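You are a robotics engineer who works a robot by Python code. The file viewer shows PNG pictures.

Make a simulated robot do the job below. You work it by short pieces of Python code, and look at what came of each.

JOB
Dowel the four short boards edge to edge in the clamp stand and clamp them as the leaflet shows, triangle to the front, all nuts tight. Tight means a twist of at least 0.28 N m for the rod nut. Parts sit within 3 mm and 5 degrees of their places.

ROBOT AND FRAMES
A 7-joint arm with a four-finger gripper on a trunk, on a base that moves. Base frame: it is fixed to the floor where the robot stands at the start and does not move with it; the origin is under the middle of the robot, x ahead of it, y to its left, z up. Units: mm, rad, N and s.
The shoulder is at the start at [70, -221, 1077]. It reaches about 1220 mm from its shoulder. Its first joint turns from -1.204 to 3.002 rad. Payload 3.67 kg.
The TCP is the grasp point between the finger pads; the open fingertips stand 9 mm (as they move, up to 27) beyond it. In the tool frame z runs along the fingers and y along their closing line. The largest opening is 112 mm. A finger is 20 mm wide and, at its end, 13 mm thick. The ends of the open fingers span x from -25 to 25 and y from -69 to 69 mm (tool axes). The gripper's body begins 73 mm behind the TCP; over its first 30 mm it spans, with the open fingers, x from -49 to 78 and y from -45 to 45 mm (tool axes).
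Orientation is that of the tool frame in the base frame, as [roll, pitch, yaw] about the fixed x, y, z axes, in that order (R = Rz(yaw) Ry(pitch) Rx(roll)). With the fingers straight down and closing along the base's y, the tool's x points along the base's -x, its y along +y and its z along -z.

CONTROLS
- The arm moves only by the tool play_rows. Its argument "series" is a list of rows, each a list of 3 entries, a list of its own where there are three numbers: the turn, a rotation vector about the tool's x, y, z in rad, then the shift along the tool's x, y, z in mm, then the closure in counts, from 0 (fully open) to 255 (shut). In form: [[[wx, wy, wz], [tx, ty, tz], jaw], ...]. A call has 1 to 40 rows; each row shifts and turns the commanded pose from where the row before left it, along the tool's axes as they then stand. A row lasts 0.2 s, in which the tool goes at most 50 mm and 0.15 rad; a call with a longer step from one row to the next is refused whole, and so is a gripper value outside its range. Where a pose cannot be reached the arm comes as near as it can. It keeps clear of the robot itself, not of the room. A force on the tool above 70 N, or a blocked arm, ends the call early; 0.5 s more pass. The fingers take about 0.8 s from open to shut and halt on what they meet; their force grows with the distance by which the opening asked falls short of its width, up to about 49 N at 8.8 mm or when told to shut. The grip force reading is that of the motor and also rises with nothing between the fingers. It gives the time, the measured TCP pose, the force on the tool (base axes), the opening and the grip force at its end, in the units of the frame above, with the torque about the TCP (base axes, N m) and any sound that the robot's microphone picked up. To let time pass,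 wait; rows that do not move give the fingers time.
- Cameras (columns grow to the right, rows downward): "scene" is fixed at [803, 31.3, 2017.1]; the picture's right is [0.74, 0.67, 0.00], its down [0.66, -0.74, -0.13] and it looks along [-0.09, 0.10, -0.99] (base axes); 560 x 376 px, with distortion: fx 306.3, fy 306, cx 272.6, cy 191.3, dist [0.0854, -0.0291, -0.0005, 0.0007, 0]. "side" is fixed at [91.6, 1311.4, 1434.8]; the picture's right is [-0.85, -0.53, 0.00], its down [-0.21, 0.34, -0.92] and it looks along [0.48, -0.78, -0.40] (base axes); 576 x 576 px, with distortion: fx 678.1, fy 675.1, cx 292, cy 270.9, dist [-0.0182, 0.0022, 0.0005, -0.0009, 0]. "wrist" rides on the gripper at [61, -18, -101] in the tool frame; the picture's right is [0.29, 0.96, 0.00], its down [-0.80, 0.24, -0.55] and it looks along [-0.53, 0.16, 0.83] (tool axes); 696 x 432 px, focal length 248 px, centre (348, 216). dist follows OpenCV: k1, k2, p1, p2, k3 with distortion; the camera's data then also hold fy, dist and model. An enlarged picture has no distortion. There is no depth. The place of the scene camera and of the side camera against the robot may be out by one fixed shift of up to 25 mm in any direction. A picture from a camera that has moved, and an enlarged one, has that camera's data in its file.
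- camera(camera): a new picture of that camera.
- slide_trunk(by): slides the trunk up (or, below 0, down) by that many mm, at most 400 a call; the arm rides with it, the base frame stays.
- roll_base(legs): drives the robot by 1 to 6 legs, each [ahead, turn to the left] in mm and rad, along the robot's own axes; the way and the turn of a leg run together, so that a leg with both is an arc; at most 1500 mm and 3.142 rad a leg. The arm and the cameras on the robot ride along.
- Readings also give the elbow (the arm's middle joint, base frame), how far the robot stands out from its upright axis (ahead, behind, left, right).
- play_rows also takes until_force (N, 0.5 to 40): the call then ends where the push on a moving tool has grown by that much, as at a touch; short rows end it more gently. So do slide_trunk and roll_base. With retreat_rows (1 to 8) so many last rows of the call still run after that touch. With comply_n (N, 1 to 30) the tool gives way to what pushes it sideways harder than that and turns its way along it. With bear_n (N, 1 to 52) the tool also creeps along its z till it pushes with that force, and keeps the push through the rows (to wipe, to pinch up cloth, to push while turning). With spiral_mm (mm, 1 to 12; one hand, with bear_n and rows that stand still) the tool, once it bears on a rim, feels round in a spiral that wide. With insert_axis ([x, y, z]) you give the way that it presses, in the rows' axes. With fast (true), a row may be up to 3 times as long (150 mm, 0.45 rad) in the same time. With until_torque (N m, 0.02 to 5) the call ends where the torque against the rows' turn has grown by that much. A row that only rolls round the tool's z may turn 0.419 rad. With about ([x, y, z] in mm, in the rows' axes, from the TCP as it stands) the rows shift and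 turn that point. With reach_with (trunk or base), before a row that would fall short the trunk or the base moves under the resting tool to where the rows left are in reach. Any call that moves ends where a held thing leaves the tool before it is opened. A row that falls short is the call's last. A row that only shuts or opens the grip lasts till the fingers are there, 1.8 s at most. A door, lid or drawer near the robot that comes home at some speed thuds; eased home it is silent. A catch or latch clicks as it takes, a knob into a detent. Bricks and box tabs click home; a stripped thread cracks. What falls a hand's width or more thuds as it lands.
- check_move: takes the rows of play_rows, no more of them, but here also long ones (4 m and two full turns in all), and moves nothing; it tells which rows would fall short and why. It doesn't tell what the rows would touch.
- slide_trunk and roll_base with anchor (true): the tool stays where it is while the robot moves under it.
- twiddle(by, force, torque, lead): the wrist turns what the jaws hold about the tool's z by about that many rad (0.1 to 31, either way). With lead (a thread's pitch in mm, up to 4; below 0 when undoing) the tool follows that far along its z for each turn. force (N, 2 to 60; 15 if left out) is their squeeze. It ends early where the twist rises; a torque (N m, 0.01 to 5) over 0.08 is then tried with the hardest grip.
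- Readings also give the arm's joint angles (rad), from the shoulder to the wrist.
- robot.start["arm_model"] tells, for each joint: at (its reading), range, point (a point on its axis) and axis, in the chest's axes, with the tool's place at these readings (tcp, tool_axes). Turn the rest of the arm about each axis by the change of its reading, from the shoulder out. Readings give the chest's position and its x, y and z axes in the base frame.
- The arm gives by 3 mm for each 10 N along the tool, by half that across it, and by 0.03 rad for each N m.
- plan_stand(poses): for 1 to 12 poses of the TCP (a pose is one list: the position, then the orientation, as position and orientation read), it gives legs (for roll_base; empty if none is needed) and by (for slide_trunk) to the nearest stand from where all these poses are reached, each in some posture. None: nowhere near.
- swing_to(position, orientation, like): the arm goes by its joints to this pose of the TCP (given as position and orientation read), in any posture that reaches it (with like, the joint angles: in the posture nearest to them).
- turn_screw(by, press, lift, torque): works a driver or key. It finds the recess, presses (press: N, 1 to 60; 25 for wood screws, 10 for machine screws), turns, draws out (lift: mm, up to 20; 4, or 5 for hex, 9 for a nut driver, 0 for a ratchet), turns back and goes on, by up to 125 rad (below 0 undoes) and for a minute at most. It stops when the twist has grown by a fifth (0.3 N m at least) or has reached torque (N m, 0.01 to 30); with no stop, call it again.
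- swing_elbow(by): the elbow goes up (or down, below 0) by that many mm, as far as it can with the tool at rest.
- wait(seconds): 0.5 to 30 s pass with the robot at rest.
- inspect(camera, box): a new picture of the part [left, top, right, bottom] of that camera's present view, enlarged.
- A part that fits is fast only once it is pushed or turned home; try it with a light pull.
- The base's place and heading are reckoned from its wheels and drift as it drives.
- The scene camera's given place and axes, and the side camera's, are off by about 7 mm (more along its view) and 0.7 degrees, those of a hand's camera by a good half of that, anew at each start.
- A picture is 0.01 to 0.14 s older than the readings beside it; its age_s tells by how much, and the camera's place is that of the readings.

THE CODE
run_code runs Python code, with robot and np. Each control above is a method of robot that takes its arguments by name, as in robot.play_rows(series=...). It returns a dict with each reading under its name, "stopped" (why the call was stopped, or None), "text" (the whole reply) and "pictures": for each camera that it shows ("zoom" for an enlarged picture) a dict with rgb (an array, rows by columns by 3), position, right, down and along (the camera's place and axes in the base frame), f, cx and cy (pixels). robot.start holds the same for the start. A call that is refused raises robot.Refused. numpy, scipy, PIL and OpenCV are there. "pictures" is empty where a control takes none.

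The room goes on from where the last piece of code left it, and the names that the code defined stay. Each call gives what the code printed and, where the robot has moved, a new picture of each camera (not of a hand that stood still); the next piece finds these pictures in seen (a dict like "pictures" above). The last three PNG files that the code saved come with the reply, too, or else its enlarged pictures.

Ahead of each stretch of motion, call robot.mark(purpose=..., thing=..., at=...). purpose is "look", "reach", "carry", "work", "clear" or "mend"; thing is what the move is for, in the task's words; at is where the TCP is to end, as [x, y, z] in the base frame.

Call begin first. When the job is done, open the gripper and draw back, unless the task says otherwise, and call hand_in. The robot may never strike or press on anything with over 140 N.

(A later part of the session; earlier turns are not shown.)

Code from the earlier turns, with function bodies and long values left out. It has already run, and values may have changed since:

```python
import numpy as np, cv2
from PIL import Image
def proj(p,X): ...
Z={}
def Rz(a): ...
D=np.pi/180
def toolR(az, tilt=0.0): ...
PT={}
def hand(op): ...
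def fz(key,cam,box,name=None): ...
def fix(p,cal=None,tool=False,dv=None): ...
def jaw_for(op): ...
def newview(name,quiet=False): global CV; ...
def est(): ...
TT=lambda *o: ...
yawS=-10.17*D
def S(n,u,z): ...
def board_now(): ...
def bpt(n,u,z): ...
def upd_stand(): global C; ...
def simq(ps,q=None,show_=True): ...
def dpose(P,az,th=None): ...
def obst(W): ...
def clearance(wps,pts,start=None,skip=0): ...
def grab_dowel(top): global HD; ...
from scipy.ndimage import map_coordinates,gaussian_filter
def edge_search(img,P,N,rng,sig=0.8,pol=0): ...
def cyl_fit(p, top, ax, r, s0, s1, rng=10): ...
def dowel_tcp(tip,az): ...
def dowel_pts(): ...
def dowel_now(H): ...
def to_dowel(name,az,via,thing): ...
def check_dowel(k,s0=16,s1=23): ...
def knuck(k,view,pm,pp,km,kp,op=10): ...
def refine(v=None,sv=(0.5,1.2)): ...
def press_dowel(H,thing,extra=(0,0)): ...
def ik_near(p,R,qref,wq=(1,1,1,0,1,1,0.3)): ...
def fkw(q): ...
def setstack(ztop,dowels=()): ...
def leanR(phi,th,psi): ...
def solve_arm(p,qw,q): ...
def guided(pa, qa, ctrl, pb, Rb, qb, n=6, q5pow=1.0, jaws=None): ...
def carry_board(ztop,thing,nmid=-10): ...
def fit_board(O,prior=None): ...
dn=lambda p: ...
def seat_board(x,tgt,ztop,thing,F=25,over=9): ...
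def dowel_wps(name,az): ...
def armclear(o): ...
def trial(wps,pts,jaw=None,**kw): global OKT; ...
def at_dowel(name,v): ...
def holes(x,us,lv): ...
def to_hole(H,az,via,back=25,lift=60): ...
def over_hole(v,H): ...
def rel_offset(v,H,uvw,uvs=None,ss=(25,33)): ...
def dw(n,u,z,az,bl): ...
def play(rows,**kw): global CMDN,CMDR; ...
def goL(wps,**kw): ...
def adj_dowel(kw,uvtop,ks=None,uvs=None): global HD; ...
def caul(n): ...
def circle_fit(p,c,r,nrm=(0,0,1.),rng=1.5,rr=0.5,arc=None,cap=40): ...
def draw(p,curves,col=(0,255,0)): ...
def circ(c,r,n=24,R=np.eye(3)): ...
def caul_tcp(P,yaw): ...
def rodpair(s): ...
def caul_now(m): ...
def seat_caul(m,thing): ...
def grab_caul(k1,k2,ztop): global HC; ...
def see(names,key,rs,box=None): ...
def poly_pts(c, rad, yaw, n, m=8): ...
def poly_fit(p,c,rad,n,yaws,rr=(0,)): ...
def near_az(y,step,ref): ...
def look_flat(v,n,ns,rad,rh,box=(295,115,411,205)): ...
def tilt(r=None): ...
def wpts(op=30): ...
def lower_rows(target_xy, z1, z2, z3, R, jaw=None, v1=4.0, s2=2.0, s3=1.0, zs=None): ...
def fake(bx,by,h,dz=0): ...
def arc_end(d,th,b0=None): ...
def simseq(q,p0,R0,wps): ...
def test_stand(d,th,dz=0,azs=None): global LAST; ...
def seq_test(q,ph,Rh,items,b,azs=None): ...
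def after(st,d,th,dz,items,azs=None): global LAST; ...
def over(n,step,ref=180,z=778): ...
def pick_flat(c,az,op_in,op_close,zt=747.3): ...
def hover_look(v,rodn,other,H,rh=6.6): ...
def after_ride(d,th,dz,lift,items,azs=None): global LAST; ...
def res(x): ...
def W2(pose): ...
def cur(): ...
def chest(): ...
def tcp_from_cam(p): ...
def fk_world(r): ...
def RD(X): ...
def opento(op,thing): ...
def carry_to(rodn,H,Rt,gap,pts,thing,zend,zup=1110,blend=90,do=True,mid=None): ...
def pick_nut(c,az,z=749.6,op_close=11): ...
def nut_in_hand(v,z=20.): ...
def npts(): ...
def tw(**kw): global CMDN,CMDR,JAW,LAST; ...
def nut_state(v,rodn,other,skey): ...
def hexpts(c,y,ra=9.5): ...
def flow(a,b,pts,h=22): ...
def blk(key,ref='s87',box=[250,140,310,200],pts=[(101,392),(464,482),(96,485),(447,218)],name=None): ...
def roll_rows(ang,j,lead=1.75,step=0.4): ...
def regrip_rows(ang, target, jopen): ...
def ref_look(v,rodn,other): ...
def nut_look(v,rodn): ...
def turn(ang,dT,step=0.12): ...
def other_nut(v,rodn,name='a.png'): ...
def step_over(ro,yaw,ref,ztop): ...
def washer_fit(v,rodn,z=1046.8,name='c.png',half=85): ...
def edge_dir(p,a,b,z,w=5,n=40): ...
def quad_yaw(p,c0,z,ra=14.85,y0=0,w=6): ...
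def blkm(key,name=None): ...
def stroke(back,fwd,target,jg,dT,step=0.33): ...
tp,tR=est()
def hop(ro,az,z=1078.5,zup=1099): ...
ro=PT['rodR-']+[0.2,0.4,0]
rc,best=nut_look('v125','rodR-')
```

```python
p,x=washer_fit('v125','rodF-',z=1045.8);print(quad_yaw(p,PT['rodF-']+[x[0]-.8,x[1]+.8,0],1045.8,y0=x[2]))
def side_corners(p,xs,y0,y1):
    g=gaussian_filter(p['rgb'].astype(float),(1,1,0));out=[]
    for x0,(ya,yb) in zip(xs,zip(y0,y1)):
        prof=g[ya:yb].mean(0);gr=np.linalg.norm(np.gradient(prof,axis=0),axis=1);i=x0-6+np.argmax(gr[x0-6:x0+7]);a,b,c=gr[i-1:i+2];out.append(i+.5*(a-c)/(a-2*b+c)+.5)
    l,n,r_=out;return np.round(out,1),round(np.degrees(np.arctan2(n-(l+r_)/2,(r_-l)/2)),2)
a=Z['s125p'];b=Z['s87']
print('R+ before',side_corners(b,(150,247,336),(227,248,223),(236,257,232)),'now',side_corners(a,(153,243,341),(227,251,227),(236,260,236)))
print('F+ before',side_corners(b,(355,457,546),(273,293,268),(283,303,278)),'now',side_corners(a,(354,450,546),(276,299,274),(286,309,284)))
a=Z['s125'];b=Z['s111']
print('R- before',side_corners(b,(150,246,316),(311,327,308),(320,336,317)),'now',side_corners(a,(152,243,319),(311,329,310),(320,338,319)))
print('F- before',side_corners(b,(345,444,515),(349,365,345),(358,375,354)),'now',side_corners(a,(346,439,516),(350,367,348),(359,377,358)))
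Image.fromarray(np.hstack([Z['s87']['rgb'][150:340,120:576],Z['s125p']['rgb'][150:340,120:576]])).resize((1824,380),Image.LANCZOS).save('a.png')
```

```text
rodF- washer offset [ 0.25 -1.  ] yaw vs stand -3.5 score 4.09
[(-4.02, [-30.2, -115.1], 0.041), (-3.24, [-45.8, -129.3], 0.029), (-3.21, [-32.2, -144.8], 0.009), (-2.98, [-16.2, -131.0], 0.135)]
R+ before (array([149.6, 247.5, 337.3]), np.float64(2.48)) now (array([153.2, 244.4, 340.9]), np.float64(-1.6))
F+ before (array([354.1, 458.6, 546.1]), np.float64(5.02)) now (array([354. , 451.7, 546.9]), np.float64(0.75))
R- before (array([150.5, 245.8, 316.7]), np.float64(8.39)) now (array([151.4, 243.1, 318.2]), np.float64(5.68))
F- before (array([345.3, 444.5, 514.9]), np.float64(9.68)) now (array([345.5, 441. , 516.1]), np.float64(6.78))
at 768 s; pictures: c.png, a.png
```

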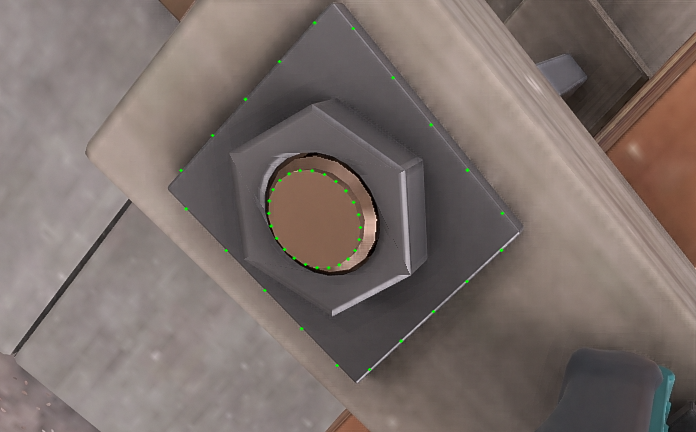

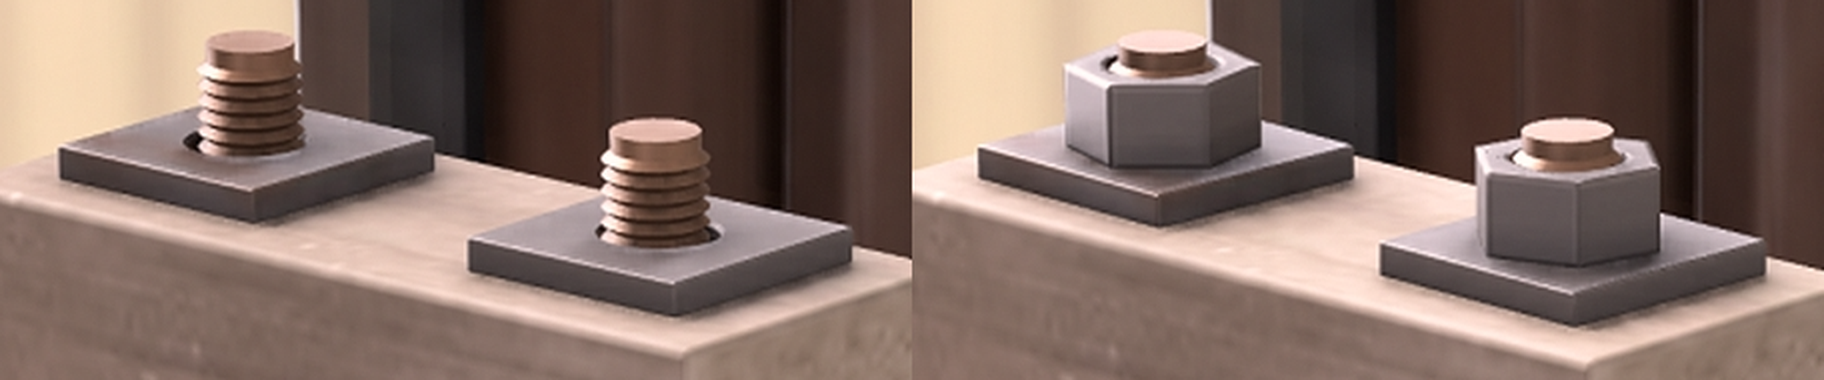

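```python
p=fix(Z['v108y']);im=p['rgb'].astype(float);im=np.clip((im/255)**0.5*255*1.3,0,255).astype(np.uint8)
V=[PT['rodR+']*[1,1,0]+[0.4,0.4,1046.2]+Rz(yawS-4.3*D)@np.array([sx*14.85,sy*14.85,0]) for sx,sy in((1,1),(-1,1),(-1,-1),(1,-1))];print(proj(p,V))
q_=dict(p);q_['rgb']=im
Image.fromarray(im[:216,250:560]).resize((1240,864),Image.LANCZOS).save('a.png')
for a,b in [((305,43),(475,27)),((305,25),(475,12))]: print(edge_dir(q_,a,b,1046.2,w=5))
```

```text
[[167.11 380.16]
 [497.04 359.08]
 [489.03  38.47]
 [120.46  64.75]]
(np.float64(-4.07), array([ 23.1, 115.7]), np.float64(0.022))
(np.float64(-4.67), array([ 23.1, 114.2]), np.float64(0.095))
at 768 s; pictures: a.png
```

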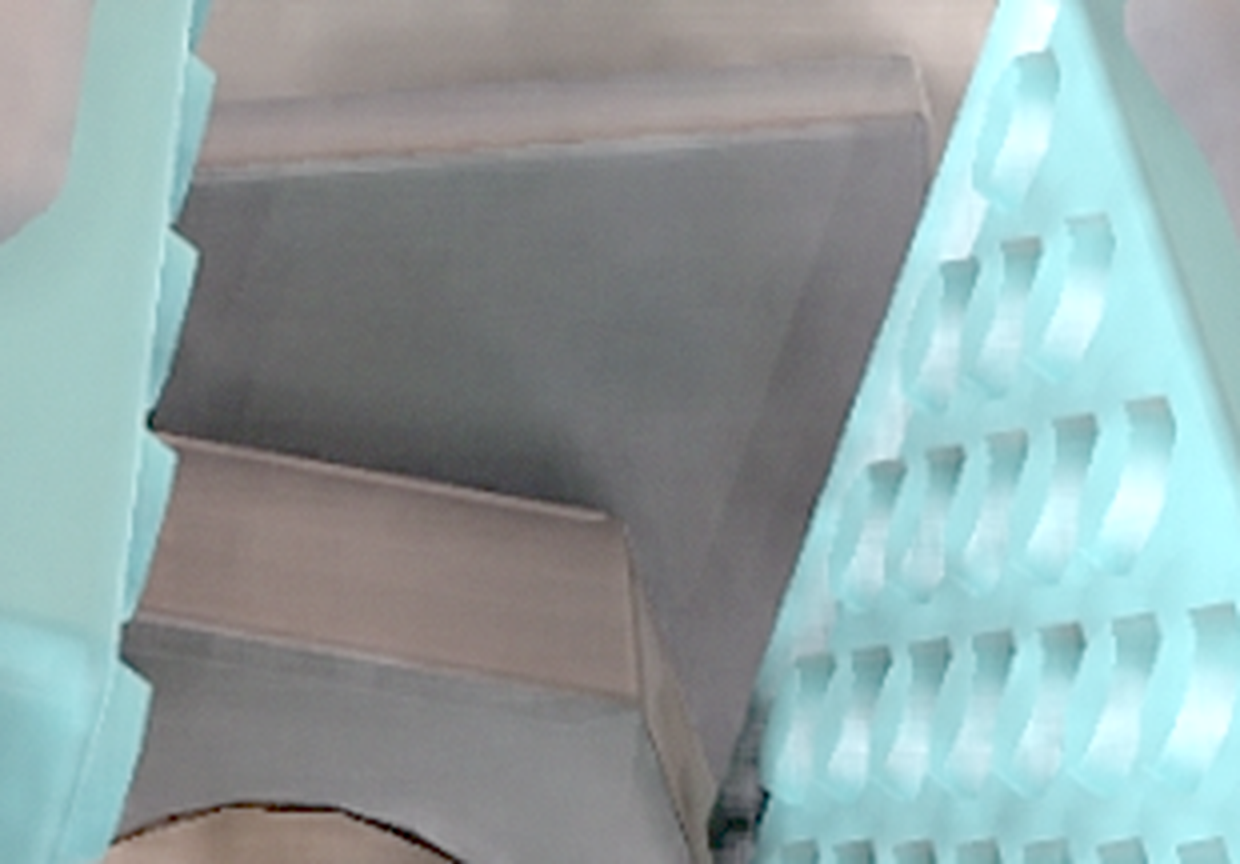

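```python
tp,tR=est();end=np.array([690.,-150,1190])
wps=[(tp+[0,0,55],tR,25,jaw_for(36)),(end,toolR(140*D),0,0)]
o,cl=trial(wps,hand(36),v=36)
if OKT:
    opento(30,'nut');robot.mark(purpose='clear',thing='clamped boards',at=RD(end))
    r=goL(wps,v=36);tilt();newview('v126')
    fz('s126','side',[225,120,415,335],'a.png');fz('c126','scene',[200,170,360,310],'b.png')
```

```text
rows 9 ik err 0.0214 max dq 0.08 margin [0.   0.27 2.16 0.2  2.39 1.26 2.22] arm clear 188 
 end [   2.97   -0.13   -0.39    2.31    0.26   -0.75    0.38    0.02  358.62  -48.32 1738.59] 
 [12, 19, 32, 44, 53, 59, 65, 70, 76, 81, 87, 93, 100, 109, 113]
at 768 s; pictures: none, as the robot has not moved
```

```python
end=np.array([720.,-215,1165])
wps=[(tp+[0,0,50],tR,25,jaw_for(36)),(end,toolR(135*D),0,0)]
o,cl=trial(wps,hand(36),v=32);cl2=clearance(wps,hand(110),est());print(cl2)
if OKT and cl2[-1]>50:
    opento(30,'nut');robot.mark(purpose='clear',thing='clamped boards',at=RD(end))
    r=goL(wps,v=32);tilt();newview('v126')
    fz('s126','side',[225,120,415,335],'a.png');fz('c126','scene',[200,170,360,310],'b.png')
```

```text
rows 9 ik err 0.0002 max dq 0.08 margin [0.07 0.28 2.07 0.27 2.39 1.27 2.22] arm clear 187 
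 end [   2.89   -0.03   -0.49    2.25    0.22   -0.7     0.39    0.    407.02  -91.76 1731.04] 
 [12, 18, 30, 41, 47, 51, 57, 61, 64, 70, 77, 87, 98, 103]
[ 17.  31.  45.  58.  69.  70.  72.  76.  80.  85.  88.  92.  98. 101.]
t 768.7 pos [830.8, -127.1, 1076.0] ori [3.14, 0.002, 1.96] F [-0.3, 0.23, 0.32] M [0.0, 0.01, -0.01] op 29.4 0.0 q [2.595, -0.105, -0.382, 2.056, 0.469, -0.653, 0.771] stop: None
  > joints allow a turn about the tool's z of: [0.698, -5.061]
  meas-cmd mrad [0. 0. 0.]
t 771.0 pos [724.3, -210.6, 1165.6] ori [-3.139, 0.002, 2.367] F [-0.9, 0.5, 0.2] M [0.0, -0.01, 0.0] op 112.0 0.1 q [2.901, -0.021, -0.485, 2.248, 0.195, -0.695, 0.41] stop: None
  > joints allow a turn about the tool's z of: [1.047, -3.665]
  meas-cmd mrad [-3.25  0.4   1.27]
  rows 9 err [ 1.33 -0.46  0.6 ] [-3.25  0.42  1.27]
chest [131.1, 67.4, 1234.0] roll,pitch,yaw mrad [-0.01  0.31 -3.05] elbow [408.1, -97.1, 1730.9] out [581.0, 280.0, 300.0, 486.0]
v126 cam-tcp [ 0.28 -0.63  0.46  0.28 -1.17 -0.69] fk-tcp [-0.05 -1.5  -0.27  0.16 -4.   -0.29] 
  est [ 720.78 -215.9  1165.54] [-179.84    0.21  135.09]
at 771 s; pictures: scene, wrist, side, a.png, b.png
```

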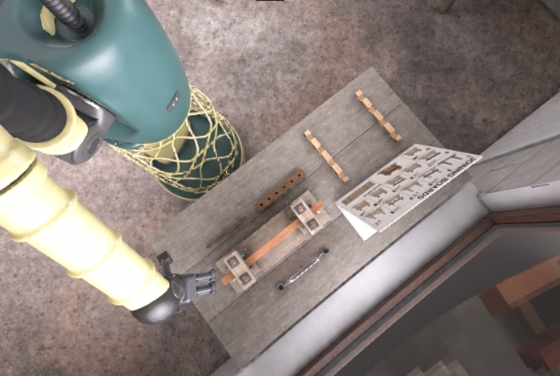

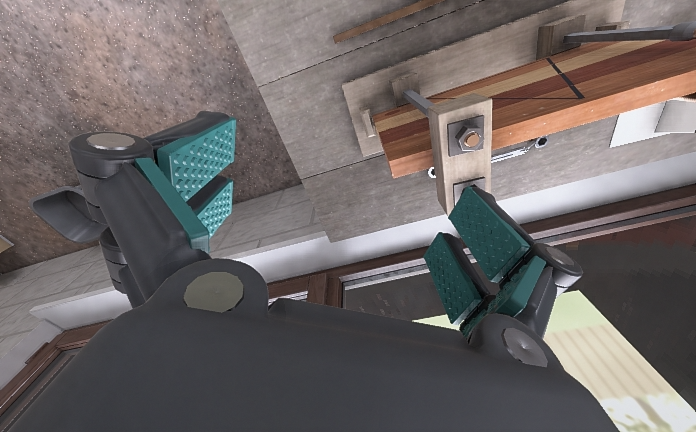

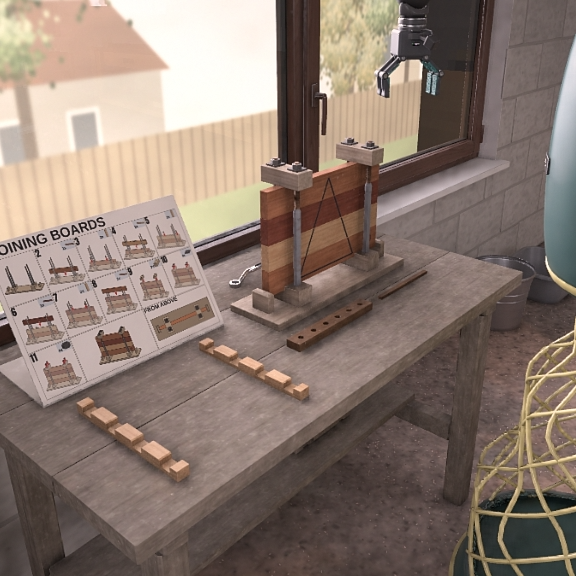

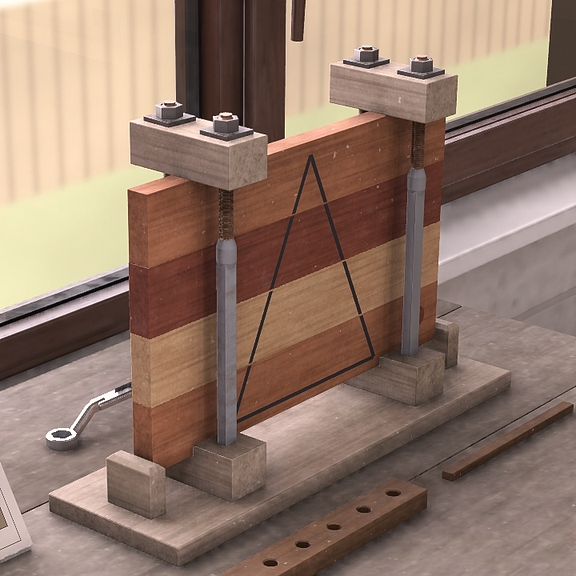

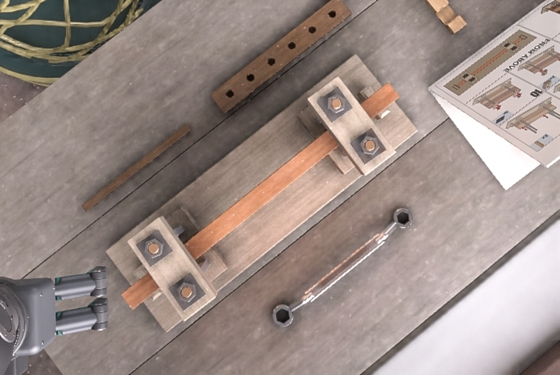

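```python
s0=robot.start['pictures']['side']['rgb'];s1=robot.camera(camera='side')['pictures']['side']['rgb']
c0=robot.start['pictures']['scene']['rgb'];c1=robot.camera(camera='scene')['pictures']['scene']['rgb']
Image.fromarray(np.hstack([c0[50:376,130:500],c1[50:376,130:500]])).resize((1480,652),Image.LANCZOS).save('a.png')
a=blk('s127p');b=blkm('s127m')
print('R+',side_corners(a,(153,243,341),(227,251,227),(236,260,236)),'F+',side_corners(a,(354,450,546),(276,299,274),(286,309,284)))
print('R-',side_corners(b,(152,243,319),(311,329,310),(320,338,319)),'F-',side_corners(b,(346,439,516),(350,367,348),(359,377,358)))
Image.fromarray(np.hstack([a['rgb'],b['rgb']])).save('b.png')
p=fix(fz('s127e','side',[225,175,345,305]))
Image.fromarray(draw(p,[[S(n,200,z) for z in np.arange(767,1008,20)] for n in(-11,11)])).save('c.png')
```

```text
flow [[5.5, -1.0], [-2.5999999046325684, 4.800000190734863], [1.399999976158142, 2.0], [-0.20000000298023224, -0.0]] tilt deg (rear down +) -0.7
flow [[2.200000047683716, 0.8999999761581421], [-2.0, 2.4000000953674316], [1.0, 0.4000000059604645], [-3.200000047683716, 1.7000000476837158]] tilt deg (rear down +) -0.19
R+ (array([153.1, 244.2, 340.8]), np.float64(-1.68)) F+ (array([354. , 451.8, 546.9]), np.float64(0.81))
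R- (array([151.4, 242.9, 318.1]), np.float64(5.55)) F- (array([345.3, 440.9, 516.1]), np.float64(6.8))
at 771 s; pictures: a.png, b.png, c.png
```

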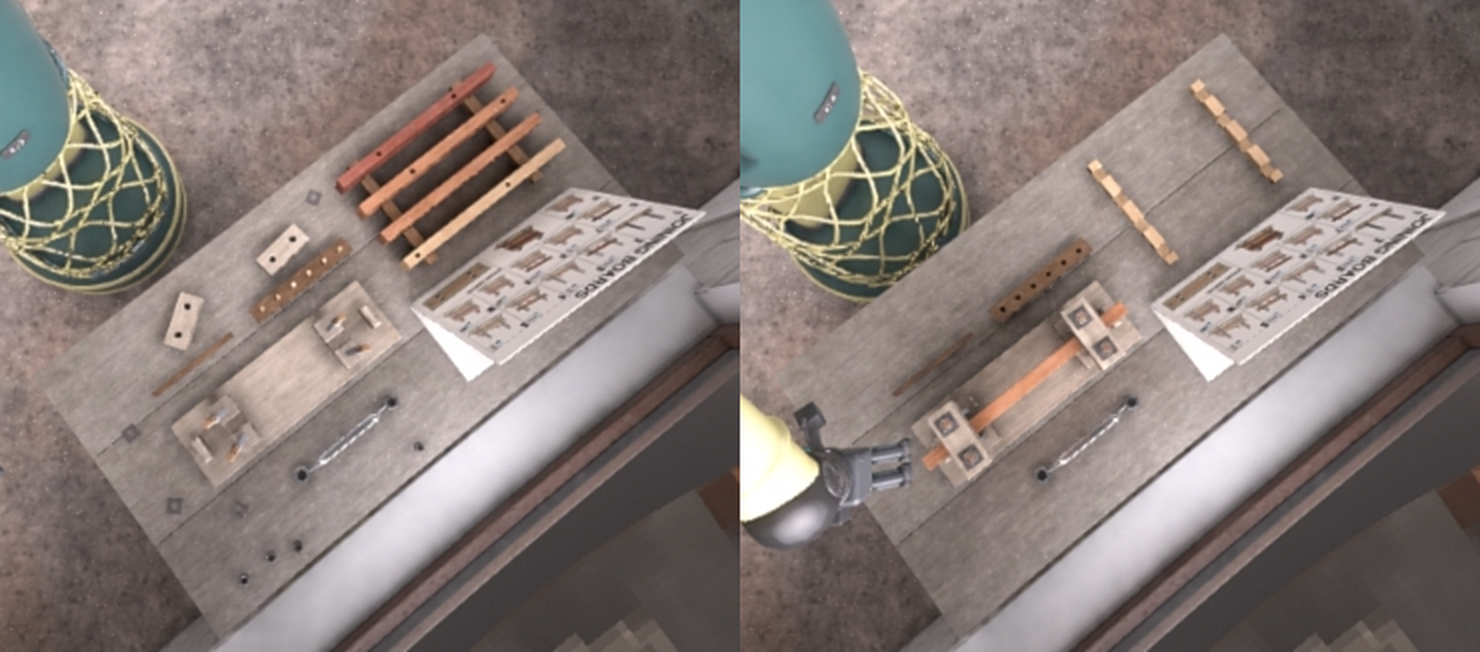

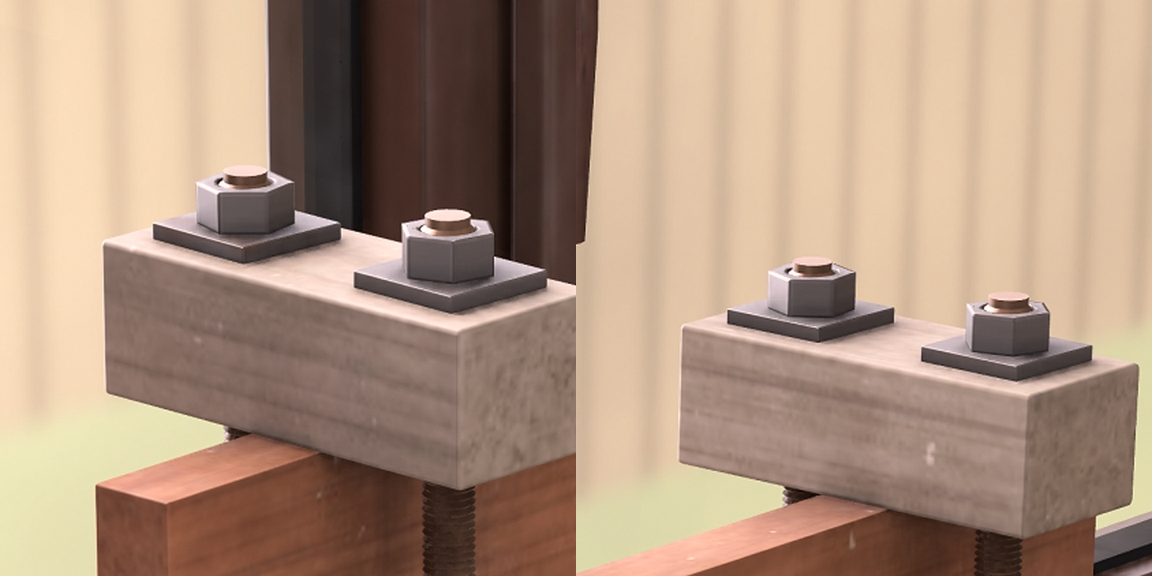

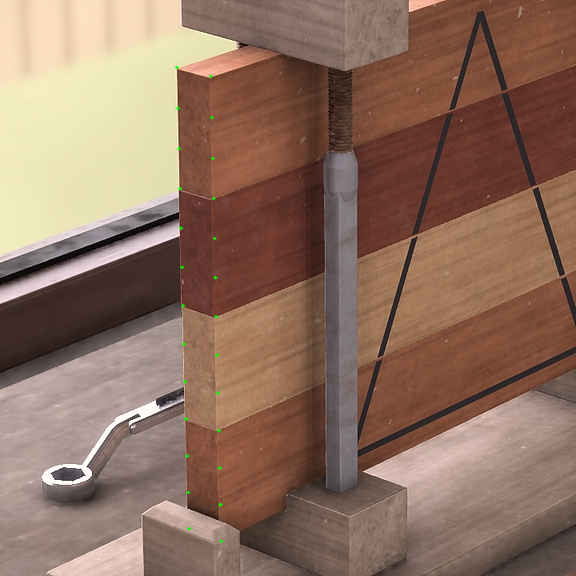

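Request:
hand_in()

```text
Handed in.
```

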